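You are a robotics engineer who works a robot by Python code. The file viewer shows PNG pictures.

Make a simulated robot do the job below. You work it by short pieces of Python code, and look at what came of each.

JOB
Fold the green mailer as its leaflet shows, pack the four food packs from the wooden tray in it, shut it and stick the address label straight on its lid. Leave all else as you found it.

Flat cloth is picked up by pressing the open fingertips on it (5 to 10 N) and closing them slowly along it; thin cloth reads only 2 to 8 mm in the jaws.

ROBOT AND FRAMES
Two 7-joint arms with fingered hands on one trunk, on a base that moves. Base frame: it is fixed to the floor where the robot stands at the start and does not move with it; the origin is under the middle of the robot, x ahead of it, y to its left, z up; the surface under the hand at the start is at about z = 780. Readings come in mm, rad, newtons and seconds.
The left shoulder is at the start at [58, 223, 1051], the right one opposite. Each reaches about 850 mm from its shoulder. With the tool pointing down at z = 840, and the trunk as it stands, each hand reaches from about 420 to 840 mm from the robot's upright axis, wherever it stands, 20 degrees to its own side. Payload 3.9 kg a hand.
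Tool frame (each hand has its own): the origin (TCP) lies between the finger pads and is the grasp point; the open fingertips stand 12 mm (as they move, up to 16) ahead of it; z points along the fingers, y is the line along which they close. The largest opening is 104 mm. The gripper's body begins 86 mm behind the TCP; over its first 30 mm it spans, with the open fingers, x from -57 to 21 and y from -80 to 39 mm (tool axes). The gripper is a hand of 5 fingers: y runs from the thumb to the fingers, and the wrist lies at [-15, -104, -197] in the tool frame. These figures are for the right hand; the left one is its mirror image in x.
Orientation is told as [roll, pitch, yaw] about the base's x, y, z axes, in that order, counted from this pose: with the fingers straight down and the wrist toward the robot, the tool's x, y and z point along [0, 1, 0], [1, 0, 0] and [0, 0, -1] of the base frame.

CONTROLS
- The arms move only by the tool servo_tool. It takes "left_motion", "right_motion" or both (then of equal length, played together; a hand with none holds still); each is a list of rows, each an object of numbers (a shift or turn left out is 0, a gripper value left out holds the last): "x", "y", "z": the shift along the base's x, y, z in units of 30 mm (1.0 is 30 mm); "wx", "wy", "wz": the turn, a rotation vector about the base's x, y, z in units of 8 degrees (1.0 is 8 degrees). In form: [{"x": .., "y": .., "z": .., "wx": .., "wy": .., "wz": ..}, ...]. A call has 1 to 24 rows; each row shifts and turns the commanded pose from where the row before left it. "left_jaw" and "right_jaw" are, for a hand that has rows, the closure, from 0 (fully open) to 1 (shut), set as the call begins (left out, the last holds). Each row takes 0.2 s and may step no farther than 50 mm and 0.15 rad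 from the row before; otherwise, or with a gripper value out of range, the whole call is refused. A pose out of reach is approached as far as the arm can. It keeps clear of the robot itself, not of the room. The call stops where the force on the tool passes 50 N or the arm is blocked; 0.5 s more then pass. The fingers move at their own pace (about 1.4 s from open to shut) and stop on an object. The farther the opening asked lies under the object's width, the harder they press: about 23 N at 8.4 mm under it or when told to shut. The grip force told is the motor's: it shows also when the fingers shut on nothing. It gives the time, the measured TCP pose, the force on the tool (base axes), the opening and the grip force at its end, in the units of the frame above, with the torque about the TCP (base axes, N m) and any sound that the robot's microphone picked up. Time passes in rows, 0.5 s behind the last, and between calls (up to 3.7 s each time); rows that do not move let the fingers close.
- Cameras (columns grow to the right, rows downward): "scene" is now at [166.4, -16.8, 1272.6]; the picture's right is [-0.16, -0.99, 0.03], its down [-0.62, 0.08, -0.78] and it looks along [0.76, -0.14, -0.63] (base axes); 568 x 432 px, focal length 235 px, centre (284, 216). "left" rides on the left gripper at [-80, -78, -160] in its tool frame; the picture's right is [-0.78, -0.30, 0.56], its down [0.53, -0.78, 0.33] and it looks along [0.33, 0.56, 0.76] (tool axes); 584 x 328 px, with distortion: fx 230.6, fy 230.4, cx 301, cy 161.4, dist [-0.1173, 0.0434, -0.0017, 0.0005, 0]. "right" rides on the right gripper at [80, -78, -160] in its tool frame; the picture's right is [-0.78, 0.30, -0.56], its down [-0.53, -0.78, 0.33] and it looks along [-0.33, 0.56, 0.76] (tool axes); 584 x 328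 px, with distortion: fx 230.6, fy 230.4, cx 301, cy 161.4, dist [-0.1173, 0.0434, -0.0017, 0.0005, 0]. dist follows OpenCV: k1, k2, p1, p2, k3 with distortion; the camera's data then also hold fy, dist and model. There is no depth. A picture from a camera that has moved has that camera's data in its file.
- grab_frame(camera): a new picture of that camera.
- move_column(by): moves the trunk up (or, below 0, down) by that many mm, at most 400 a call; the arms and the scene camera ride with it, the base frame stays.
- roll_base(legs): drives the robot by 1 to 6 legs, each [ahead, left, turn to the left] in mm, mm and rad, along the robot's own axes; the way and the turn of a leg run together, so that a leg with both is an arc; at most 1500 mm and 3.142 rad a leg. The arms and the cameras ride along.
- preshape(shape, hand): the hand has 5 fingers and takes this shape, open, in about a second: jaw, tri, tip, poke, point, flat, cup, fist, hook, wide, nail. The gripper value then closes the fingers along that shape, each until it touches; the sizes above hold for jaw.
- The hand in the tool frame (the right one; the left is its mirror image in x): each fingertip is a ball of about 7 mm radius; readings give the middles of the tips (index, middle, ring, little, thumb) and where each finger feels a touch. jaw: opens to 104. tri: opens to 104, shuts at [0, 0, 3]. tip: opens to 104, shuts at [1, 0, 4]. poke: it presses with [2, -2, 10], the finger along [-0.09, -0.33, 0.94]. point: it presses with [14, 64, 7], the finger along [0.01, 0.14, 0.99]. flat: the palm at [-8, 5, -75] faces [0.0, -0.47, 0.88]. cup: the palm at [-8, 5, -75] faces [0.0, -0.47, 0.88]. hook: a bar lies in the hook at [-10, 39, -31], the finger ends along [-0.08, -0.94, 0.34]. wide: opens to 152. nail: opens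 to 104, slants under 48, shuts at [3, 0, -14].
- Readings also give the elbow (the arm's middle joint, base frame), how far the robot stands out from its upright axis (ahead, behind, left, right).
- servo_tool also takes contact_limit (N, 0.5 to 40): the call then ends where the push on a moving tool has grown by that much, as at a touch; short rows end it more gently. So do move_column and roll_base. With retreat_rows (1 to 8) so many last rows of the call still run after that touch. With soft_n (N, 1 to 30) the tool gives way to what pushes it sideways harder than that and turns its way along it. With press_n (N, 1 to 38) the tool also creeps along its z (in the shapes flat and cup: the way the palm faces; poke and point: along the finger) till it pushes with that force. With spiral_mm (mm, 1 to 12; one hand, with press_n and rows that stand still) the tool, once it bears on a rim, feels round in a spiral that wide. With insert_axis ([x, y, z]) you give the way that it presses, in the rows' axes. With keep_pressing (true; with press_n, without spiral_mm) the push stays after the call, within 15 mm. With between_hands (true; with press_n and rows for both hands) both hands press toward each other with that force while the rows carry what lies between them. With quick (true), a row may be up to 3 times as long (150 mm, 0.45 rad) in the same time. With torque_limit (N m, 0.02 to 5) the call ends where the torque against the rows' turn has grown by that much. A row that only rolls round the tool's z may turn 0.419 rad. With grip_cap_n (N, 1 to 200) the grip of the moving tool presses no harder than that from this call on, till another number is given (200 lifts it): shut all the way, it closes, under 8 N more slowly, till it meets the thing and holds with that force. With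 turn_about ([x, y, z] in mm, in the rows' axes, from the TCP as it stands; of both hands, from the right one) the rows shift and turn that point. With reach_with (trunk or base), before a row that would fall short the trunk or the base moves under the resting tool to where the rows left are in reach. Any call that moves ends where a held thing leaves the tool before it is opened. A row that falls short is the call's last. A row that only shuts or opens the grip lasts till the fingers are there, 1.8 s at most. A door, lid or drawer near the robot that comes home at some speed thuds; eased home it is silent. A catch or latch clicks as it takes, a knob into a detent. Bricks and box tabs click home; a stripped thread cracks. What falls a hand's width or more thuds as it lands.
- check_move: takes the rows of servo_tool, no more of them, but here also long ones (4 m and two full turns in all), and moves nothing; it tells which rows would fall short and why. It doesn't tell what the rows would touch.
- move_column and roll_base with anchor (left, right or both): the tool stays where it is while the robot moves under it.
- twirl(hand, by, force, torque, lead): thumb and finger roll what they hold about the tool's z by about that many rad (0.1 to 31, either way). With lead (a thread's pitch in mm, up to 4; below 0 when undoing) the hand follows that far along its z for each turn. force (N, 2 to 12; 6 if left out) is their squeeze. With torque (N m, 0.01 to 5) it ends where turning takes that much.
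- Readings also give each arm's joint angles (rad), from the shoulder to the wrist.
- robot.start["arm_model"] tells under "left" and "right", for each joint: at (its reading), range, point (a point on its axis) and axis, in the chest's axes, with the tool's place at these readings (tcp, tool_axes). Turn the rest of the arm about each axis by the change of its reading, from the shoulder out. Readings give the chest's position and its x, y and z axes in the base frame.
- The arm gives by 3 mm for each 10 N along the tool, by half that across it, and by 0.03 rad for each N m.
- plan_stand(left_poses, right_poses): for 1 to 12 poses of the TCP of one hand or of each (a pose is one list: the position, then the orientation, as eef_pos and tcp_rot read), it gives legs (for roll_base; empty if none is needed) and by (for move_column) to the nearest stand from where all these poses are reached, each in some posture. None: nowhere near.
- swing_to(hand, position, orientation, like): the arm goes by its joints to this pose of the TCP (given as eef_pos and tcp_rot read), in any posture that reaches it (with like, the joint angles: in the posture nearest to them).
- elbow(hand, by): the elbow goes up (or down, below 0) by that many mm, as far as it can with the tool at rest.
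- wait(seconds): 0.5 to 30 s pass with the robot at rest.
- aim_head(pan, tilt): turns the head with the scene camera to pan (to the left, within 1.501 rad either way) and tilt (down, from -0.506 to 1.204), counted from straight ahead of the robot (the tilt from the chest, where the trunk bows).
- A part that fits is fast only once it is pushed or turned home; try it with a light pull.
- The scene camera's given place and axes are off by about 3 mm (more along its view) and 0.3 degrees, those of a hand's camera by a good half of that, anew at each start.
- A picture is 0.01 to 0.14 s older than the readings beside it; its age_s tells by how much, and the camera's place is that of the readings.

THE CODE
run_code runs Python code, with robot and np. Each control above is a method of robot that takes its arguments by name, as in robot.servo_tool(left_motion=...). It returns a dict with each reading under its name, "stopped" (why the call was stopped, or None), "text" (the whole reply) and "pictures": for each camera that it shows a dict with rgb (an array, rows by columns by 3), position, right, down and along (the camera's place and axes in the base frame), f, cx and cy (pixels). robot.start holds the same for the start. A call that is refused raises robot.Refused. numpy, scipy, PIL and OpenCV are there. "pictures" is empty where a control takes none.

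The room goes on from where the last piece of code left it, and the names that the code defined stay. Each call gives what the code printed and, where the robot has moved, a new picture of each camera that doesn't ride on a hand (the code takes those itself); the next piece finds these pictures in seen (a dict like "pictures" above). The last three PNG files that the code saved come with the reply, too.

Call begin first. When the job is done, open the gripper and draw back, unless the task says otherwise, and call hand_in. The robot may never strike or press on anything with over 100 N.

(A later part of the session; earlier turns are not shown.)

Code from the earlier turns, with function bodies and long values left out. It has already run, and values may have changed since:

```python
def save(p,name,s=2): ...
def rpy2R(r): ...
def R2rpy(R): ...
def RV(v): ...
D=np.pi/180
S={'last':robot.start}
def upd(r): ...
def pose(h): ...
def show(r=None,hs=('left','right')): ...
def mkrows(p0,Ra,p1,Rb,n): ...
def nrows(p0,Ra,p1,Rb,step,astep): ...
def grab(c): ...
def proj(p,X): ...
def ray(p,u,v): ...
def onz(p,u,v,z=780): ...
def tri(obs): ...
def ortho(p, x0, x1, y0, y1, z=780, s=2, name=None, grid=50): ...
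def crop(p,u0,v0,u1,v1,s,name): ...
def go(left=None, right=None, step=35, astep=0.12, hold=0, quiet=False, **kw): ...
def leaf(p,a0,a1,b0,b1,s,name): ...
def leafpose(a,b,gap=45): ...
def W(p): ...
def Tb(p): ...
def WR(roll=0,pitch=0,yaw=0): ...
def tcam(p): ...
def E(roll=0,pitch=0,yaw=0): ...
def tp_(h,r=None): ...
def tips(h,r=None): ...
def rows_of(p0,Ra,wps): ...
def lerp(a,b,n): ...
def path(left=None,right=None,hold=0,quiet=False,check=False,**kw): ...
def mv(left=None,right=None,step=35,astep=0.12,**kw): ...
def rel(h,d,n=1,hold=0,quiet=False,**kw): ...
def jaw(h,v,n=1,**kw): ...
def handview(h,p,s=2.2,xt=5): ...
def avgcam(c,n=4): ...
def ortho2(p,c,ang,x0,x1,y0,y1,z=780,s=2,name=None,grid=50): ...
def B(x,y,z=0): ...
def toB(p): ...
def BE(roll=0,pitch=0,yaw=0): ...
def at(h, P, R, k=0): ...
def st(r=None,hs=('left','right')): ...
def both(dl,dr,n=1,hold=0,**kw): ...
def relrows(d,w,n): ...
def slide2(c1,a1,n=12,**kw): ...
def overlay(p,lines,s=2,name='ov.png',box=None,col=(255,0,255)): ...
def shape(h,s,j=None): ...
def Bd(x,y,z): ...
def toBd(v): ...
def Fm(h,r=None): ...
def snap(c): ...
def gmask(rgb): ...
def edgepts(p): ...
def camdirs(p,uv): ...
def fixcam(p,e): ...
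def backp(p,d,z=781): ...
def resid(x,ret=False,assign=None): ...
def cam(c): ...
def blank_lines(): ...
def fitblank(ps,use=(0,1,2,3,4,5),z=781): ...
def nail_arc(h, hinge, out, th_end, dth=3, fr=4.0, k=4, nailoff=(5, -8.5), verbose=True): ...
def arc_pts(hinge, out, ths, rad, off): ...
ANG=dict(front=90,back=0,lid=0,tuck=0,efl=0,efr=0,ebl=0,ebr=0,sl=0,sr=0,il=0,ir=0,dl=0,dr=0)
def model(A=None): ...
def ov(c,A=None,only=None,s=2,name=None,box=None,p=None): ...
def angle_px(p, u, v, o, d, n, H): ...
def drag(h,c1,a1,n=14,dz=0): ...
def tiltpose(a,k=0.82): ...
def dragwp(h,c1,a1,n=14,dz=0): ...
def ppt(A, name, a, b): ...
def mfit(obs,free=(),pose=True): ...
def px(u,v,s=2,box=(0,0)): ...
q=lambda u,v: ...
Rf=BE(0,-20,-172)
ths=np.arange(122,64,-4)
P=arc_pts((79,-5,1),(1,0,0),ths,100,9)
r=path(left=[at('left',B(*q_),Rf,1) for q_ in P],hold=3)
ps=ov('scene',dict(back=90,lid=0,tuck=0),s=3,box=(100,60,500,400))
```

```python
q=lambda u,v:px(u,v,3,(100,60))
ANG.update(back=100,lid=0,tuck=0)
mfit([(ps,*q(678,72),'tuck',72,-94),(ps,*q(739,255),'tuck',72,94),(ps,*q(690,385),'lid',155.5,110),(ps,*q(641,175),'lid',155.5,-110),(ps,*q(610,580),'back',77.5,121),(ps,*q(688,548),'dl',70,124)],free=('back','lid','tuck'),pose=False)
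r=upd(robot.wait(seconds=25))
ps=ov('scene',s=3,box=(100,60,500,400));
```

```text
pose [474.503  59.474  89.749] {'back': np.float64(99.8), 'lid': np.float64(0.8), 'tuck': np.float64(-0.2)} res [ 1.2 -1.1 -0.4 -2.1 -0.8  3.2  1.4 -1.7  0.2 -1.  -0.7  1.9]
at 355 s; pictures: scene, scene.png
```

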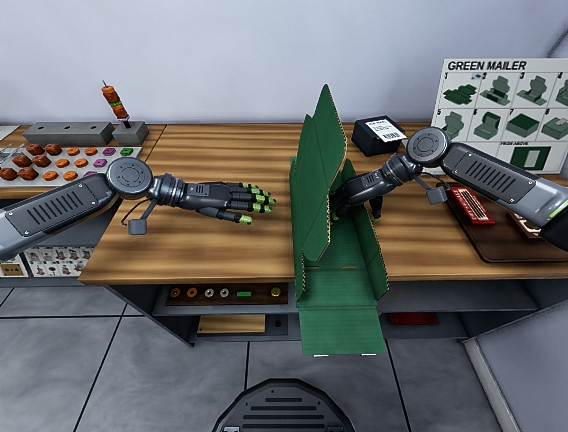

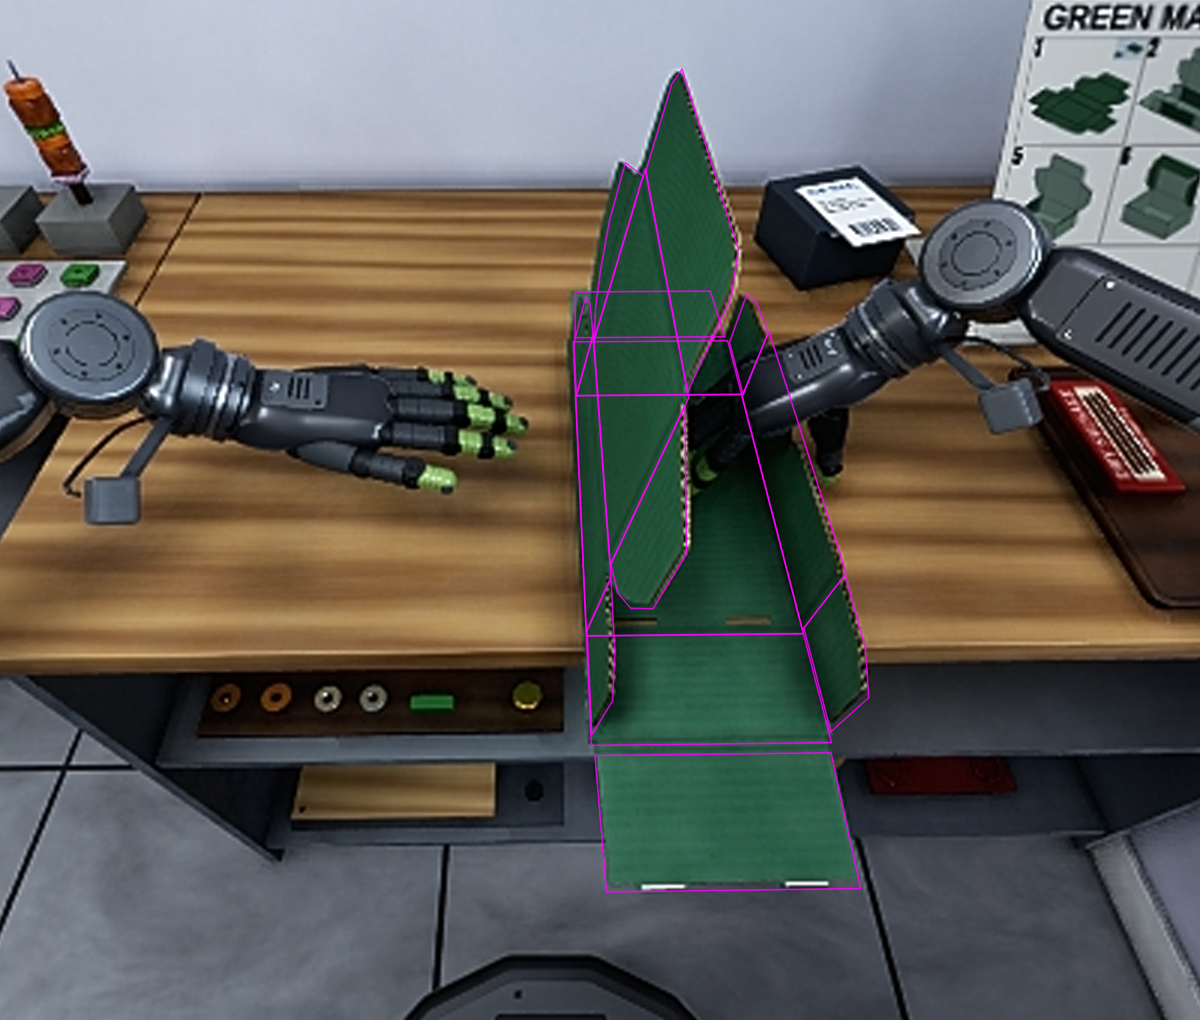

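```python
r=mv(left=(B(300,0,200),BE(0,-10,-172)),quiet=True)
shape('left','jaw',0)
Rj=BE(0,-10,-175)
r=mv(left=(B(170,10,350),Rj),quiet=True)
r=mv(left=(B(45,10,345),Rj),quiet=True)
r=mv(left=(B(45,10,268),Rj),step=15,hold=1); print([toB(t) for t in tips('left')])
def lidpull(th0,th1,n,rad=283):
    ths=np.linspace(th0,th1,n); P=arc_pts((79,0,1),(1,0,0),ths,rad,-9)
    return path(left=[at('left',B(*q_),RV(Bd(0,1,0)*(100-t)*0.5*D)@Rj,1) for q_,t in zip(P,ths)],hold=3)
r=lidpull(102,72,12); print(Fm('left'))
ps=ov('scene',dict(back=72),s=3,box=(100,60,500,400),name='s1.png');
r=lidpull(75,102,10); print(Fm('left'))
ps=ov('scene',dict(back=90),s=3,box=(100,60,500,400));
```

```text
L [ 467.2  108.1 1048.7] rpy [  0.1 -10.3 -85.4] F [-0.6  0.3 -1. ] w 97.7 gf 0.2
   right_still pressing with : 8
   right_touch : [None, [-7.7, 62.9, 12.5], None, None, None]
[array([ -5.629,   8.684, 274.68 ]), array([ -9.17 ,  -8.582, 275.111]), array([ -7.521, -25.494, 279.581]), array([ -0.336, -39.995, 298.256]), array([106.101,  12.242, 255.816])]
L [ 459.3  271.1 1032.5] rpy [ -1.5 -24.2 -84.5] F [-0.2 -0.2 -0.1] w 97.7 gf 0.2
   right_still pressing with : 8
   right_touch : [None, [-7.9, 61.8, 12.3], None, None, None]
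[-0.187  0.232 -0.09 ]
L [ 458.7  127.4 1049.7] rpy [ -0.1  -8.9 -85.3] F [ 0.1 -0.4  0.2] w 97.7 gf 0.1
   right_still pressing with : 8
   right_touch : [None, [-8.3, 62.4, 10.6], None, None, None]
[-0.383 -0.125  0.15 ]
at 372 s; pictures: scene, s1.png, scene.png
```

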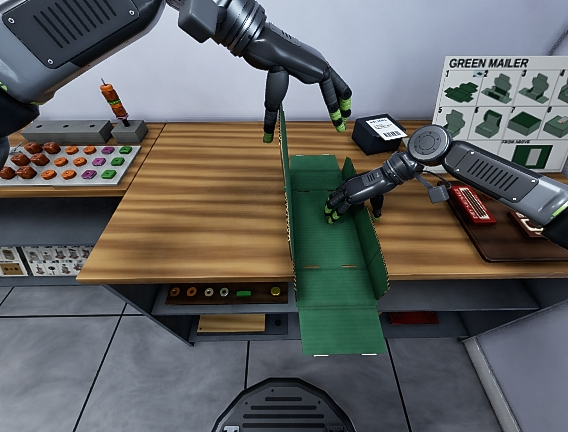

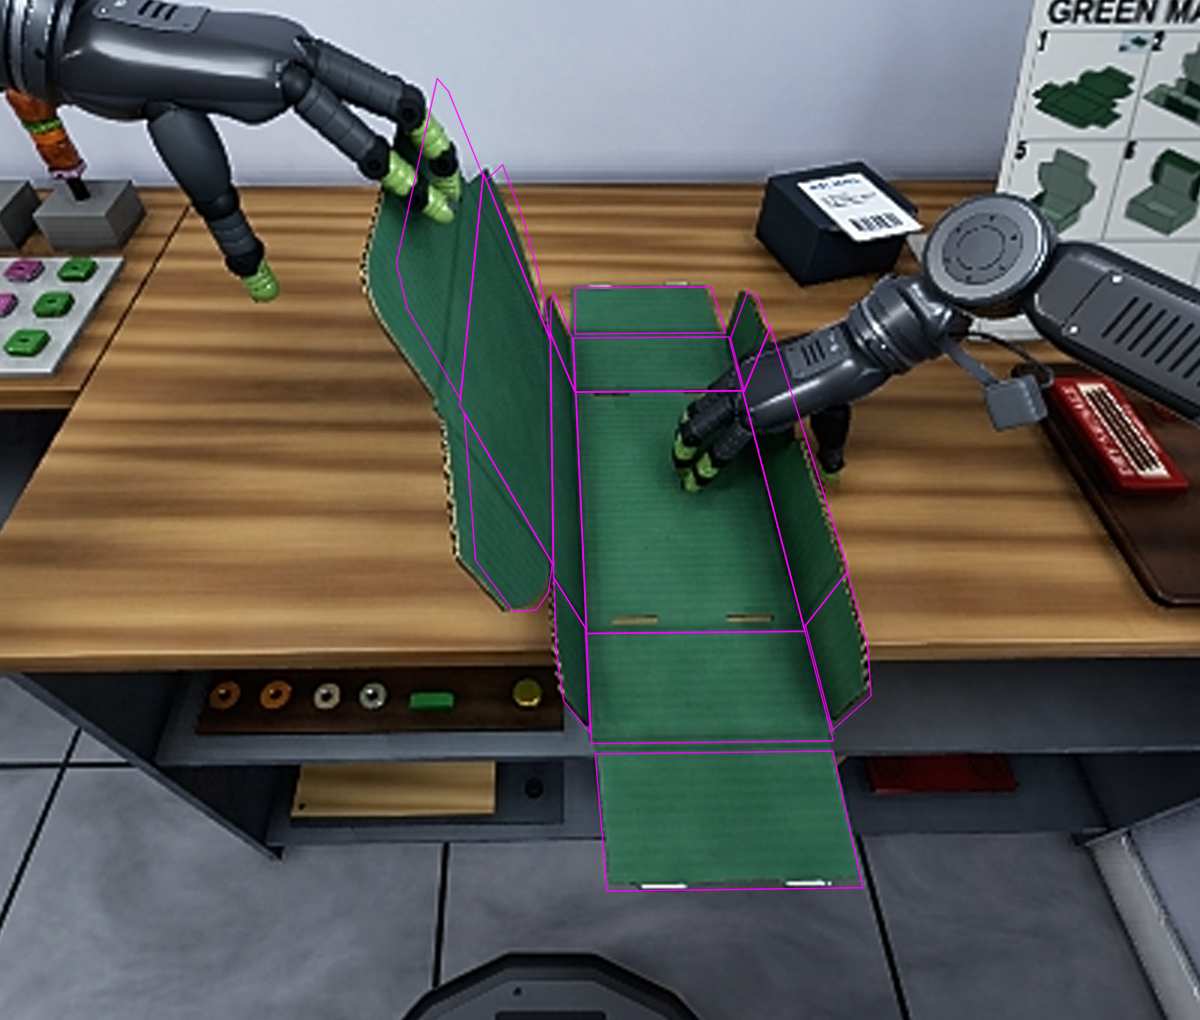

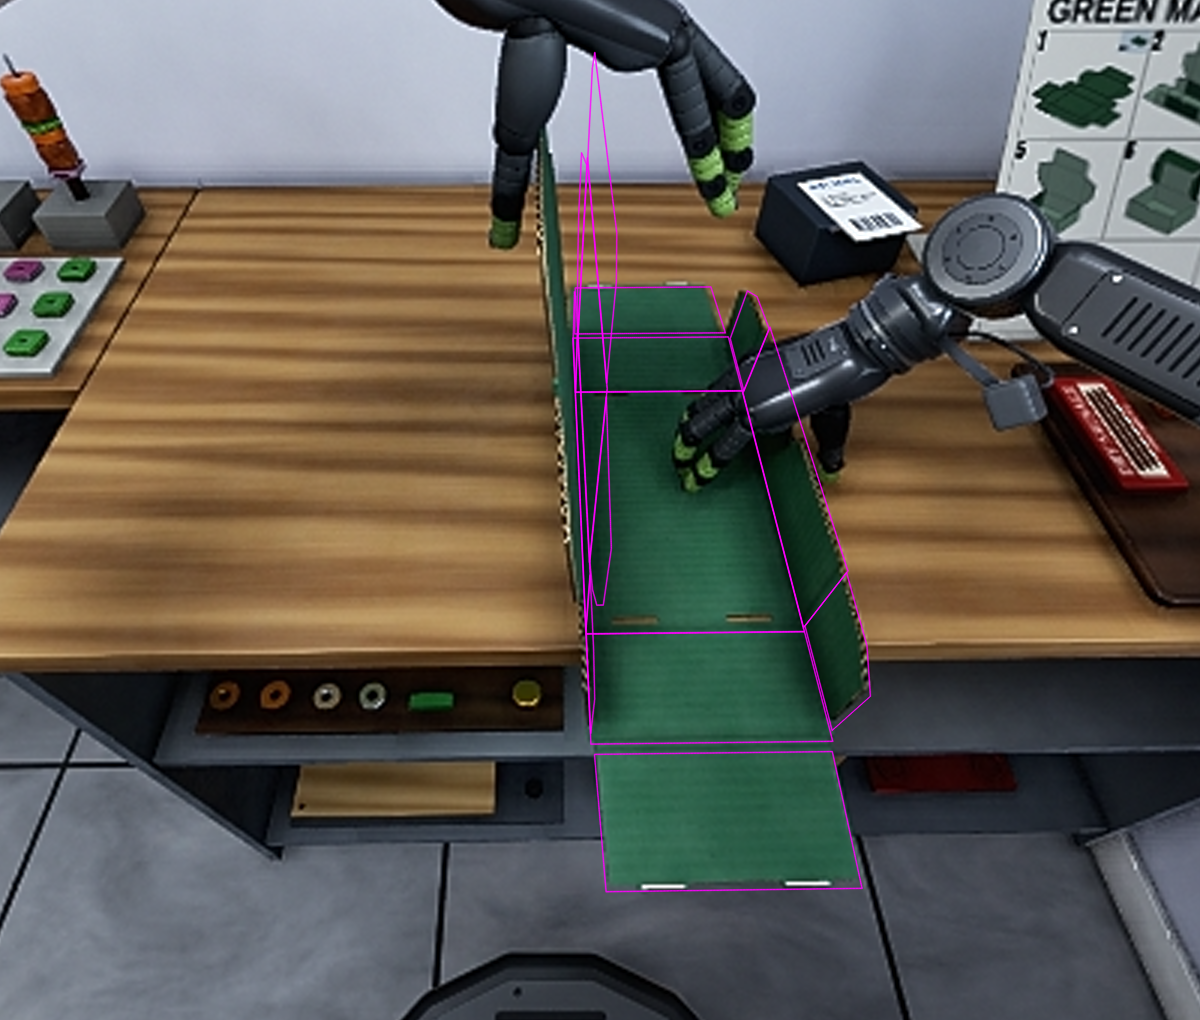

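```python
ANG.update(back=85,lid=-1,tuck=0,front=86)
r=rel('left',[0,0,75],n=4,quiet=True)
r=mv(left=([450,380,1130],None),quiet=True)
r=mv(left=([470,520,980],E(0,0,-60)),quiet=True)
r=rel('right',[0,0,12],n=2,quiet=True)
r=mv(right=(B(-79,-35,48),BE(0,0,0)),step=12,hold=1)
r=jaw('right',1.0,n=8,grip_cap_n=18); st(r,('right',))
r=path(right=dragwp('right',[500,160],-5,24),hold=2); BX={'c':np.array([500.,160]),'a':0}
ps=ov('scene',s=3,box=(100,60,500,360));
```

```text
R [509.5 -18.6 827.7] rpy [-0.  -0.1 90. ] F [ 0.6 -0.2 -0.4] w 98.4 gf 0.1
R [509.5 -19.2 826.2] rpy [ 0.   0.  90.1] F [-0.1  0.   0.1] w 26.4 gf 18.1
   right_touch : [None, [-6.9, -1.8, 5.0], None, None, [0.4, 1.1, -0.5]]
R [418.4 132.8 827.3] rpy [-0.2 -0.2 -4.6] F [ 0.2 -0.  -0.1] w 25.7 gf 17.8
   right_touch : [None, [-6.9, -1.3, 4.1], None, None, [-0.7, 0.7, 1.0]]
at 395 s; pictures: scene, scene.png
```

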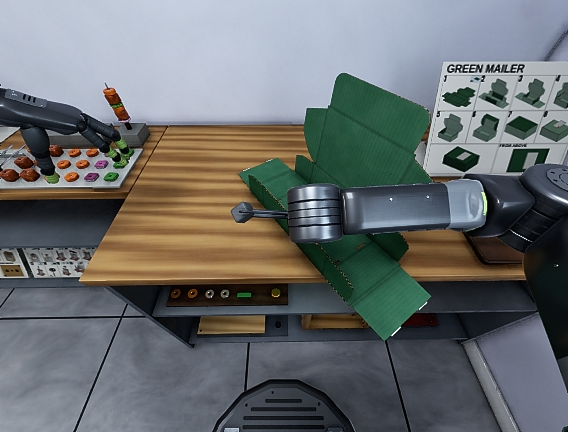

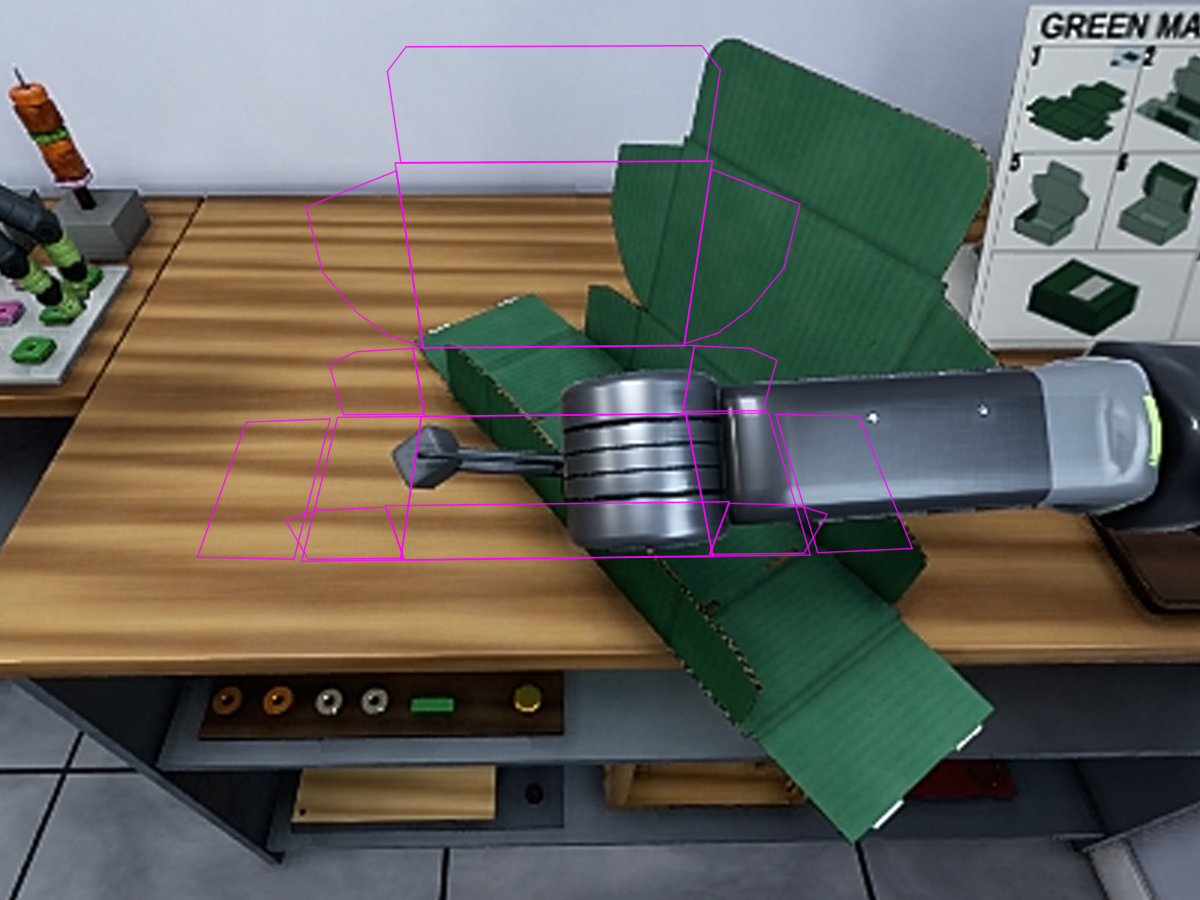

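```python
print(S['last']['right_fingertips'])
save(cam('right'),'right.png')
r=jaw('right',0.45,n=8); st(r,('right',)); print(r['right_fingertips'])
BX={'c':np.array([480.,80]),'a':-52}
ps=cam('scene'); pl=cam('left')
mfit([(ps,*q(890,815),'ir',79,-42),(ps,*q(968,739),'ir',79,42),(ps,*q(440,329),'il',79,-42),(ps,*q(511,301),'il',79,42),(ps,*q(710,607),'base',-42,-116.5),(ps,*q(945,285),'lid',155.5,-110),(ps,*q(690,140),'lid',155.5,110),(ps,*q(450,347),'efl',75,61)],free=('back','front'))
ov('scene',s=3,box=(100,60,500,360),p=ps); ov('left',p=pl);
```

```text
[[6.0, 39.8, 6.8], [-10.5, 1.2, 2.4], [-26.6, 23.3, 0.8], [-41.9, 25.2, -12.4], [1.6, -2.7, 2.0]]
R [418.4 132.8 827.4] rpy [-0.1 -0.2 -4.7] F [-0.2  0.1 -0. ] w 62.3 gf 0.0
[[6.3, 41.6, 3.6], [-10.8, 35.5, 4.1], [-28.0, 37.3, 1.6], [-42.3, 38.8, -12.1], [-0.3, -37.4, 2.9]]
pose [491.173  79.805 -56.318] {'back': np.float64(86.0), 'front': np.float64(90.2)} res [ 0.3  0.1  1.6 -0.4  0.9 -0.3 -0.2 -0.2 -1.9  1.6 -0.  -0.2 -0.3 -1.  -0.6 -1.4]
at 401 s; pictures: scene, right.png, scene.png, left.png
```

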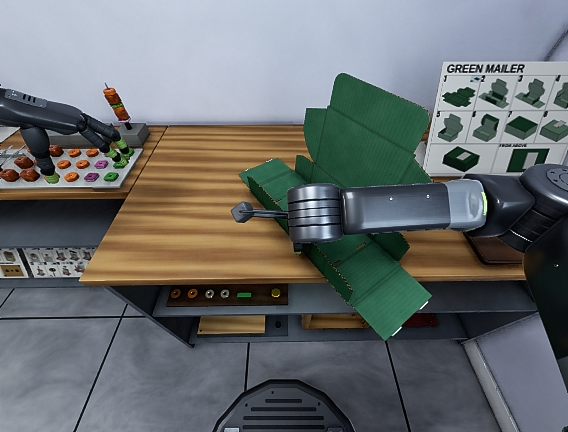

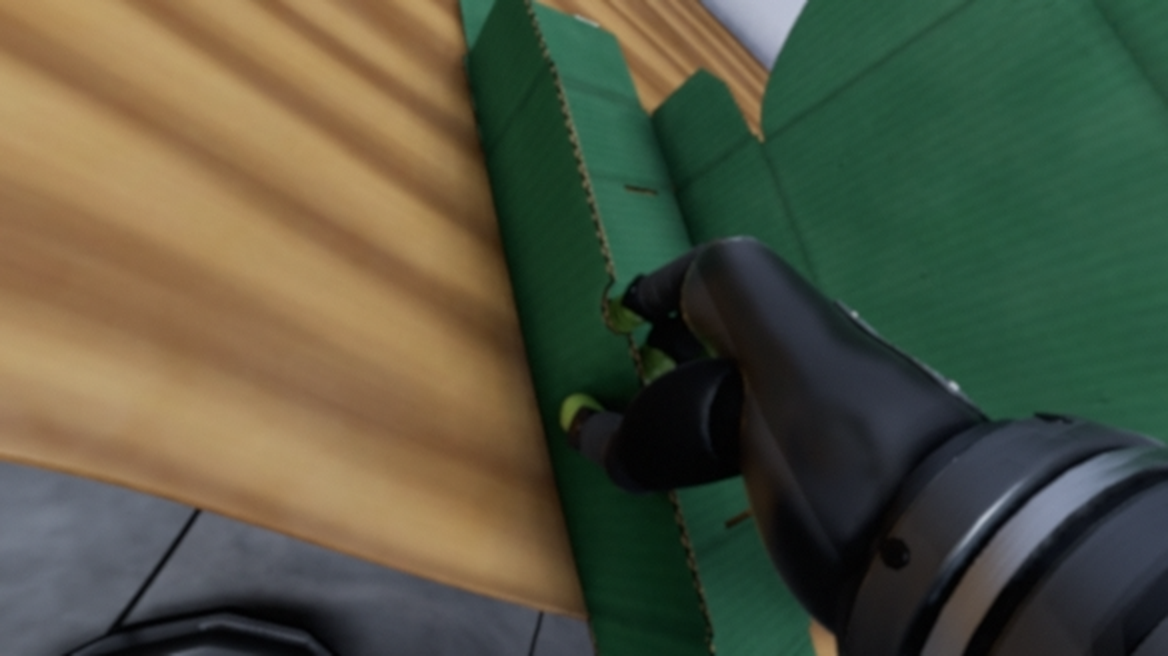

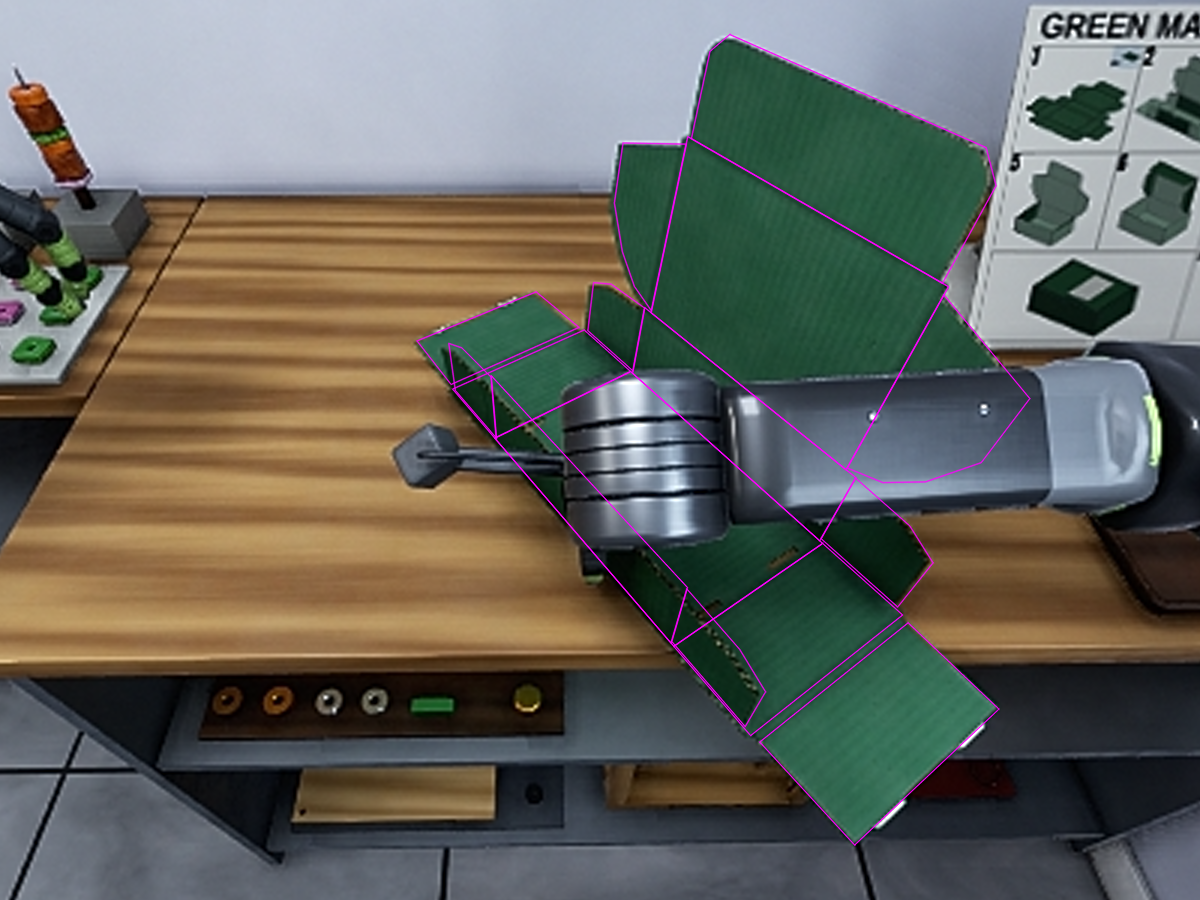

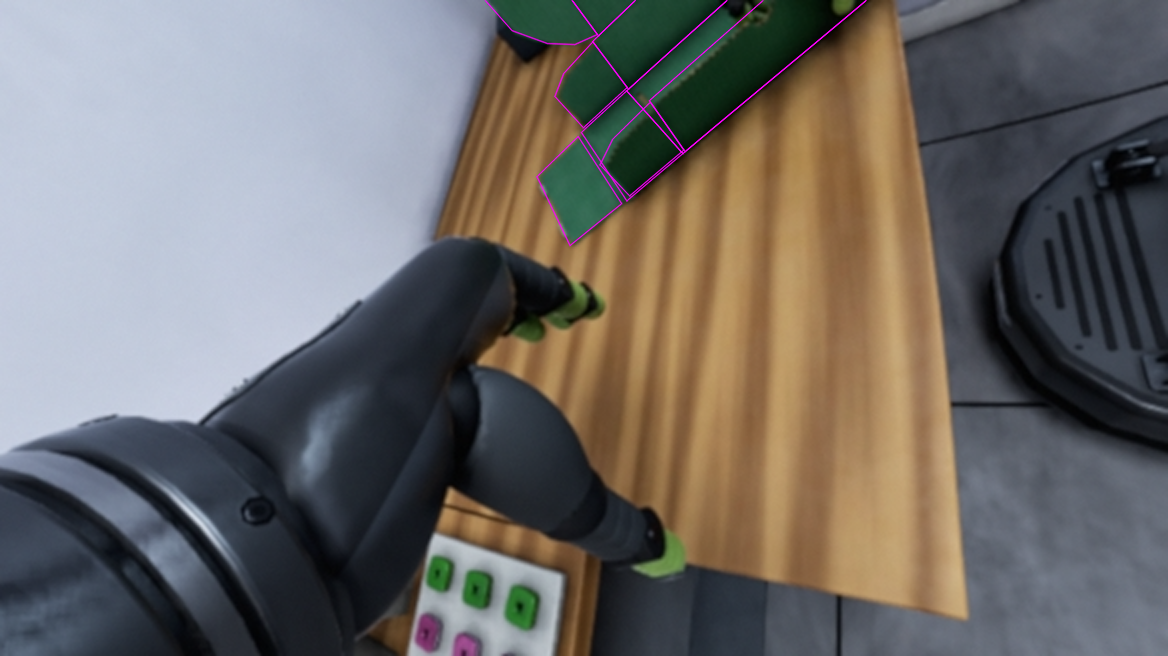

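```python
r=rel('right',[0,0,60],n=4,quiet=True)
r=rel('right',[-50,-20,25],n=3,quiet=True)
r=mv(right=([300,-100,960],E(0,0,15)),quiet=True); print(Tb(r['right_elbow']))
shape('left','jaw',0.5)
r=mv(left=(B(-110,45,130),BE(0,0,0)),quiet=True)
r=mv(left=(B(-79,40,105),BE(0,0,0)),quiet=True)
r=mv(left=(B(-79,40,52),BE(0,0,0)),step=14,hold=2)
r=jaw('left',1.0,n=8,grip_cap_n=15); st(r,('left',)); print(r['left_fingertips'])
ov('left');
```

```text
[  39.681 -381.581 1065.5  ]
L [480.7 166.9 834.2] rpy [ -0.1  -0.2 -56.2] F [ 0.1 -0.2  0.1] w 51.6 gf 0.0
L [480.9 166.9 834.3] rpy [ -0.1  -0.2 -56.2] F [ 0.  -0.1  0. ] w 0.0 gf 15.2
   left_touch : [[-8.7, -2.7, 3.4], [9.6, -3.1, 2.9], [27.0, -3.6, 0.5], None, [-1.3, -5.6, 2.7]]
[[-7.9, 0.6, 3.6], [11.3, 2.0, 2.1], [27.8, 0.9, 2.0], [42.7, 2.2, -12.7], [-1.0, -11.4, 3.1]]
at 420 s; pictures: scene, left.png
```

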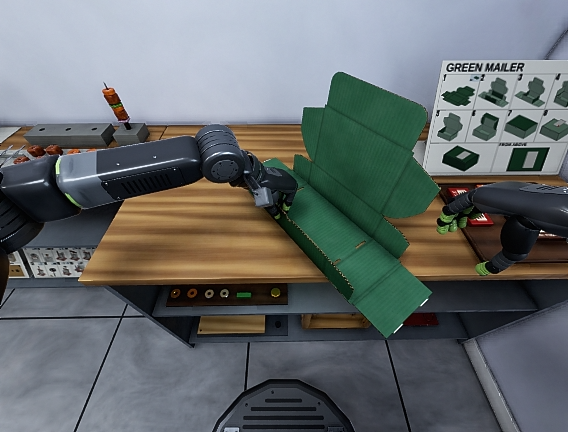

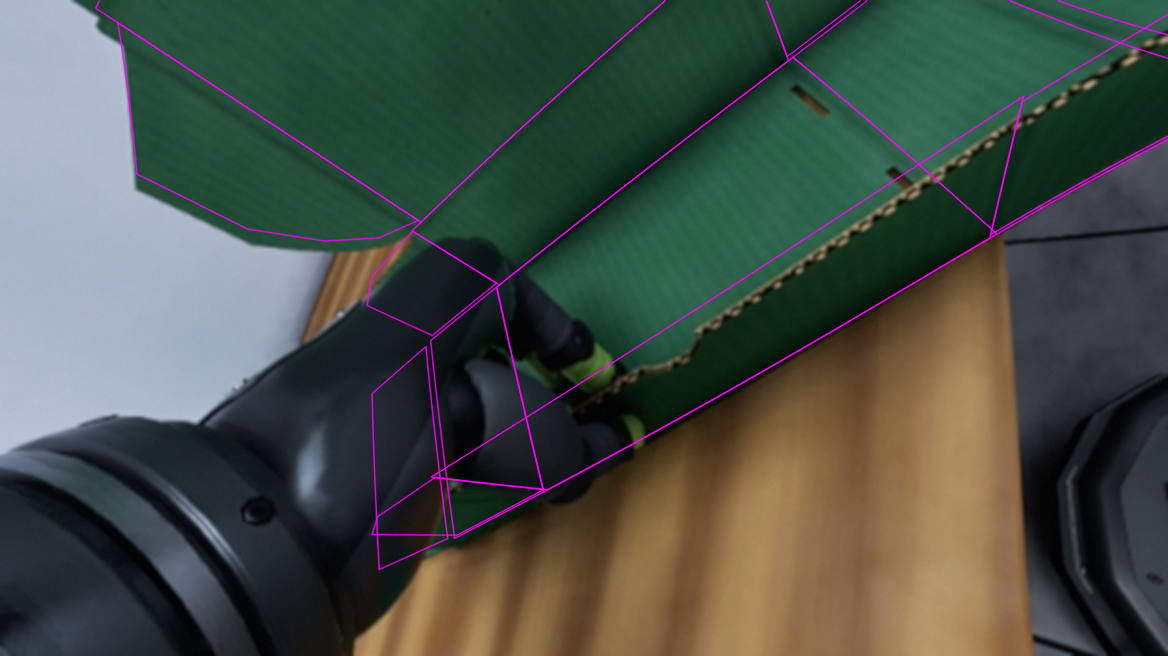

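```python
r=rel('left',Bd(3,0,0),quiet=True)
r=path(left=dragwp('left',[500,160],0,20),hold=3); BX={'c':np.array([500.,160]),'a':0}
r=jaw('left',0.45,n=6)
r=rel('left',[0,0,60],n=4,quiet=True)
r=mv(left=([400,400,960],E(0,0,-35)),right=([400,-100,960],E(0,0,35)),quiet=True,hold=2)
ps=cam('scene'); pl=cam('left'); pr=cam('right')
x=fitblank([ps,pl,pr],use=(3,4,5)); BX={'c':x[:2],'a':x[2]}
ov('scene',s=3,box=(100,60,500,360),p=ps); ov('left',p=pl); ov('right',p=pr);
```

```text
L [423.5 200.4 832.8] rpy [-0.1  0.   0.2] F [ 0.2 -0.3  0.2] w 0.0 gf 15.2
   left_touch : [[-6.9, -2.7, 4.0], [11.9, -2.5, 3.1], [27.4, -4.0, 0.0], None, [0.0, -6.1, 1.7]]
fit [504.329 163.72    1.77 ] n [ 96 172  73] rms 0.7531018005242412
at 432 s; pictures: scene, scene.png, left.png, right.png
```

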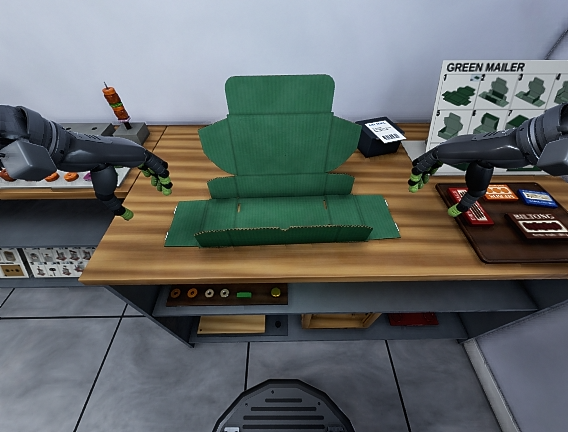

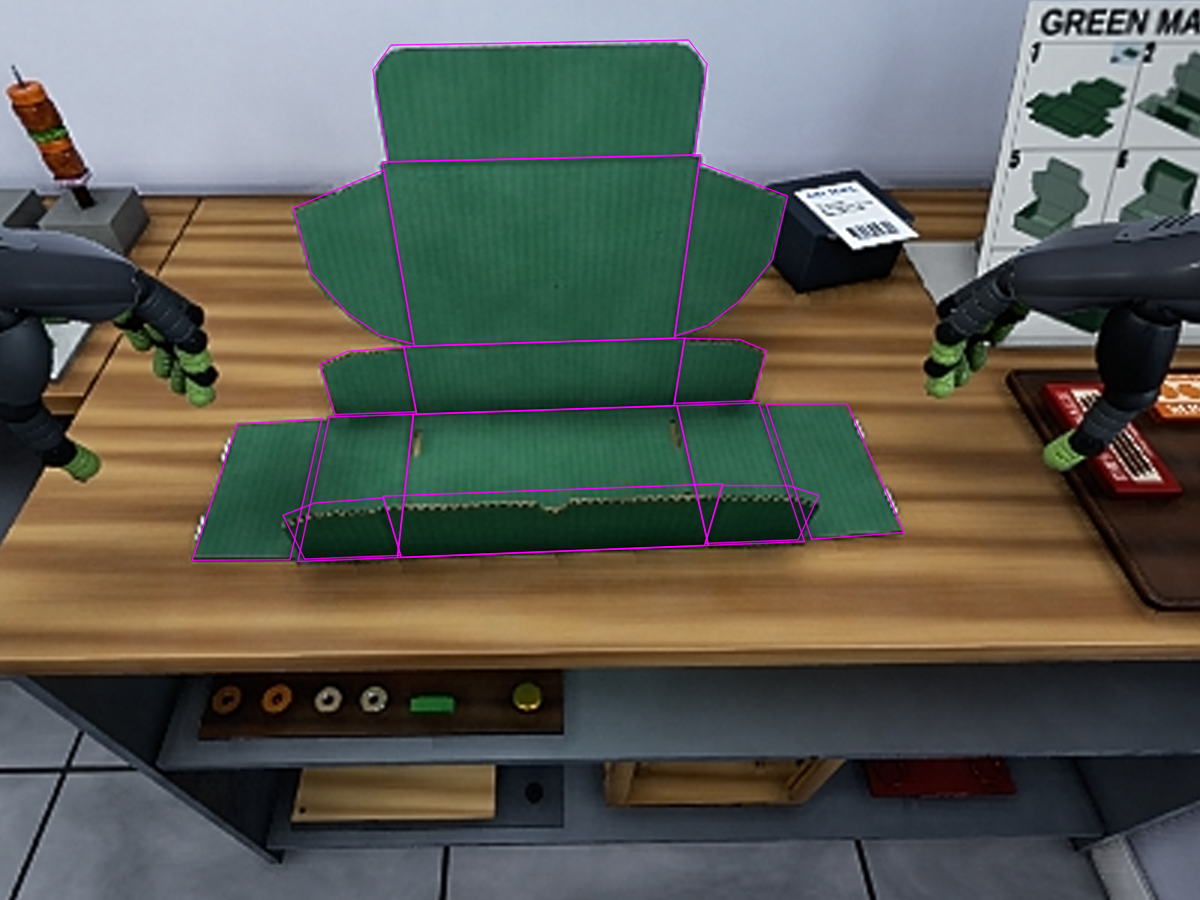

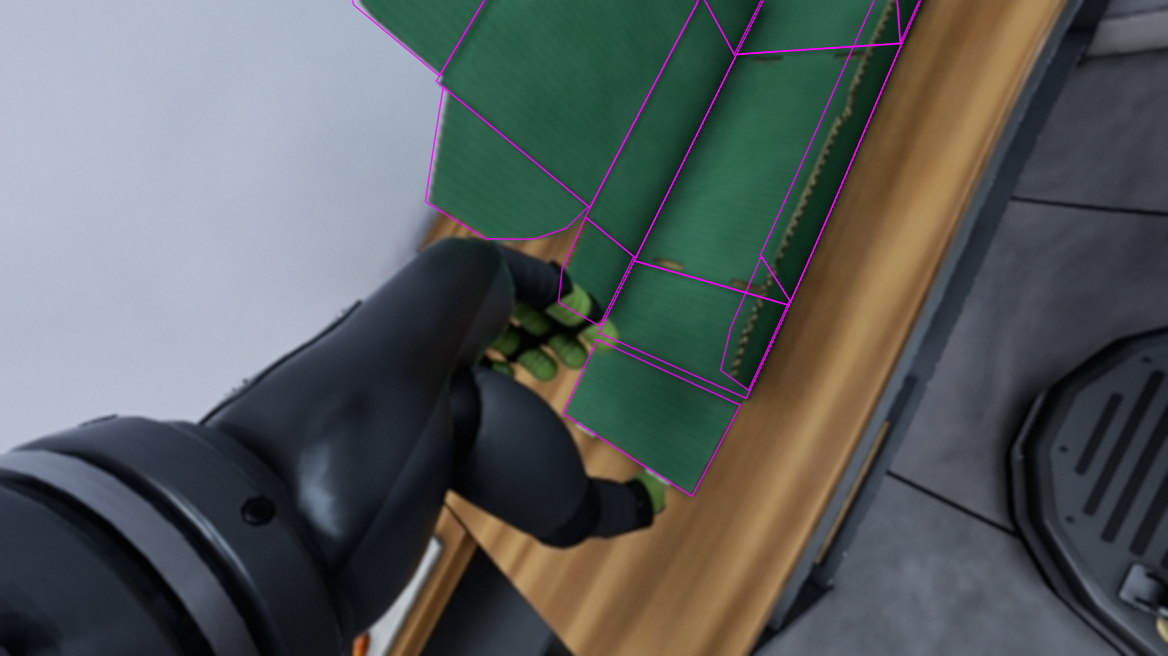

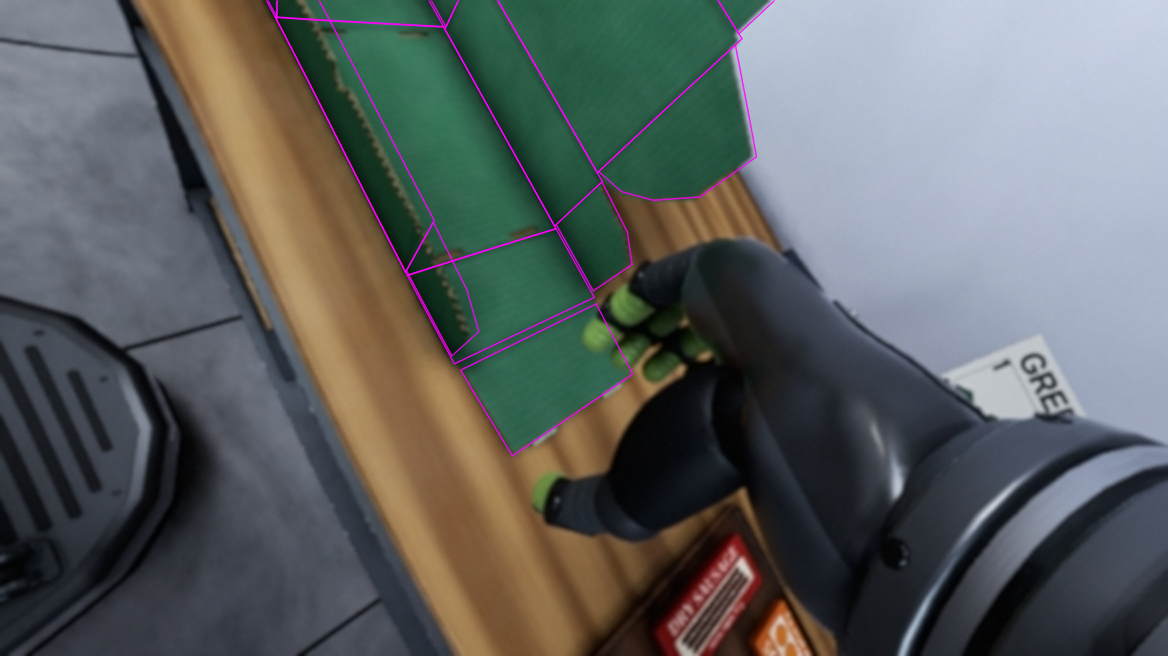

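```python
ANG.update(front=82)
def hold_floor(h,x=-5,y=None,yaw=75,f=11):
    s=1 if h=='left' else -1; y=15*s if y is None else y
    R=BE(0,-1.0,-s*yaw)
    mv(**{h:(B(x-20,y+s*30,150),R)},quiet=True)
    mv(**{h:(B(x,y,100),R)},quiet=True)
    mv(**{h:(B(x,y,19),R)},step=16,quiet=True,hold=1)
    r=rel(h,[0,0,-10],n=5,contact_limit=3,quiet=True)
    r=rel(h,[0,0,0],n=8,press_n=f,keep_pressing=True); return r
shape('right','jaw',0); shape('left','point',0)
hold_floor('right')
def earpt(k,phi,a=60,b=35,off=9.5,wall=None):
    A={k:phi}
    if wall is not None: A['front' if k[1]=='f' else 'back']=wall
    P=ppt(A,k,a,b); return P-model.FR[k][2]*off
Re=lambda yaw:BE(0,-10,yaw)
r=mv(left=at('left',B(-115,185,110),Re(-35)),quiet=True)
r=mv(left=at('left',B(-110,183,35),Re(-35)),hold=1)
ph=np.arange(0,61,6.); path(left=[at('left',B(*earpt('efl',f,wall=88)),Re(np.interp(f,[0,120],[-35,-80]))) for f in ph],hold=2)
ov('left',dict(efl=60,front=88)); ov('scene',dict(efl=60,front=88),s=3,box=(100,60,500,360));
```

```text
STOPPED: stopped in row 5 (right hand): the force on the tool changed by as much as was asked; the commanded pose now l
R [499.  149.2 793.4] rpy [-0.1 -1.  77.1] F [ 0.4 -0.3  1.3] w 102.4 gf 0.2
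   right_touch : [None, [-9.2, 62.1, 12.0], None, None, None]
R [499.6 148.8 792.7] rpy [-0.3 -1.8 77. ] F [-0.7 -2.6  9.4] w 94.8 gf 0.1
   right_still pressing with : 11
   right_touch : [None, [-9.1, 61.9, 12.1], None, None, [0.7, -61.0, 8.4]]
L [345.  387.4 804.8] rpy [  0.1  -9.9 -33.2] F [ 0.  -0.1  1.3] w 0.0 gf 0.0
   right_still pressing with : 11
   right_touch : [None, [-8.7, 62.3, 12.4], None, None, [3.6, -62.3, 8.3]]
L [445.  380.6 806.4] rpy [ -0.3 -10.  -55.5] F [-0.3  0.5 -0.4] w 95.9 gf 0.1
   left_touch : [[-10.0, 68.2, 4.6], None, None, None, None]
   right_still pressing with : 11
   right_touch : [None, [-9.5, 61.9, 10.8], None, None, [3.3, -62.2, 8.2]]
at 452 s; pictures: scene, left.png, scene.png
```

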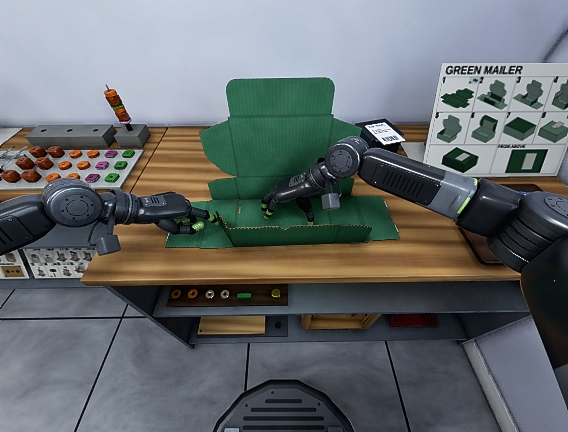

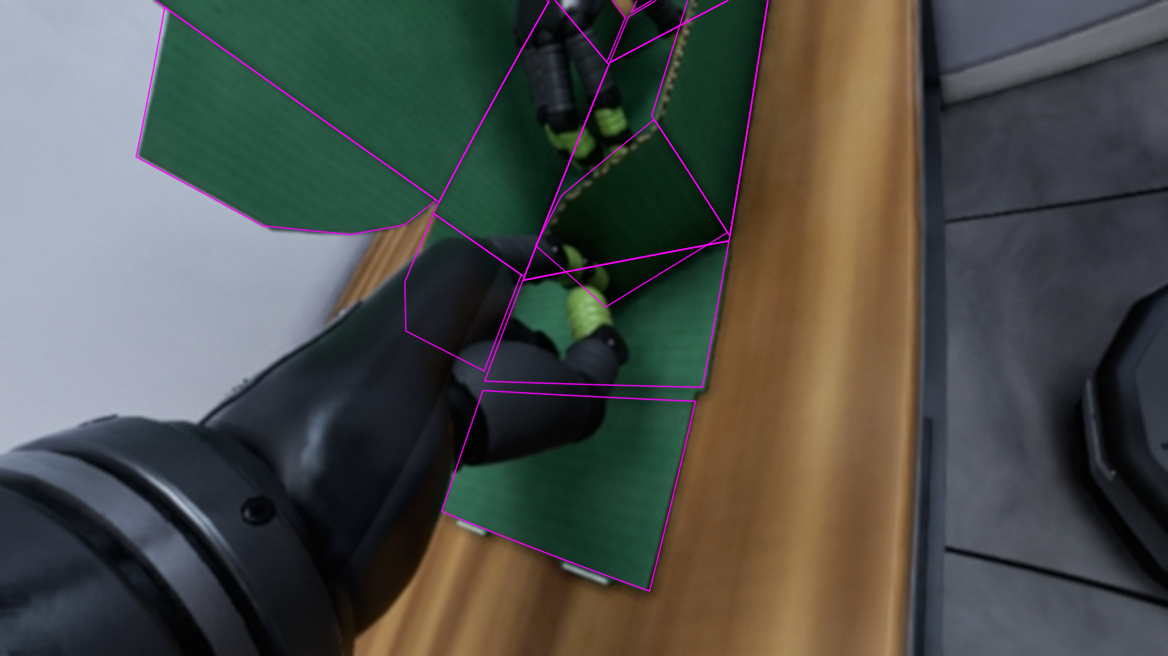

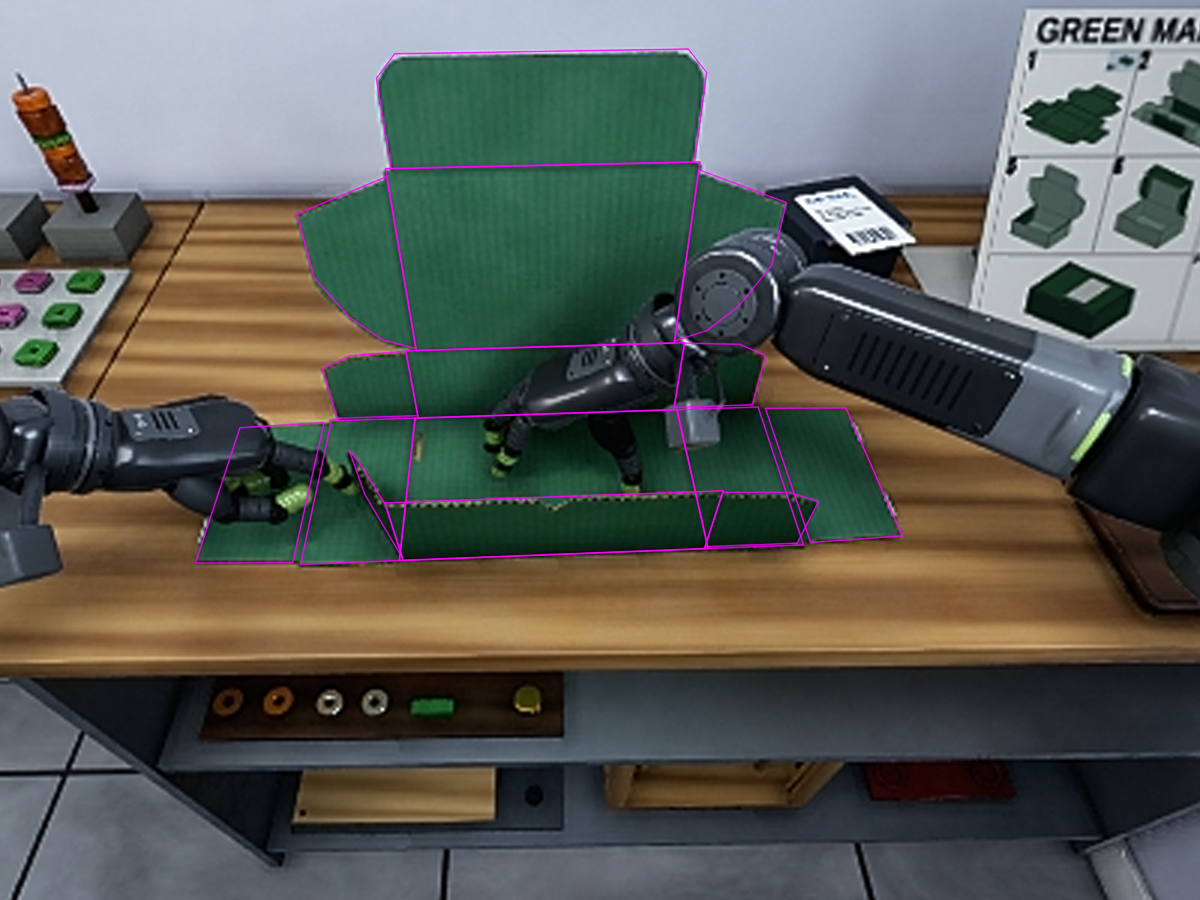

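```python
ph=np.arange(66,121,6.); path(left=[at('left',B(*earpt('efl',f,wall=87)),Re(np.interp(f,[0,120],[-35,-80]))) for f in ph],hold=4)
ov('left',dict(efl=120,front=87),name='l1.png');
r=mv(left=at('left',B(-15,190,40),Re(-80)),hold=2,step=15)
ov('left',dict(efl=90,front=87)); ov('scene',dict(efl=90,front=87),s=4,box=(150,130,400,280));
```

```text
L [478.  327.5 808.1] rpy [ -0.1 -10.3 -78.5] F [0.3 0.7 0.2] w 95.9 gf 0.1
   left_touch : [[-18.5, 66.6, 5.3], None, None, None, None]
   right_still pressing with : 11
   right_touch : [None, [-9.4, 61.6, 10.9], None, None, [3.8, -61.2, 7.8]]
L [484.  416.1 809.2] rpy [  0.1 -10.1 -78.1] F [-0.1 -0.1 -0.1] w 95.9 gf 0.1
   right_still pressing with : 11
   right_touch : [None, [-8.9, 61.9, 12.6], None, None, [2.9, -61.8, 7.8]]
at 461 s; pictures: scene, l1.png, left.png, scene.png
```

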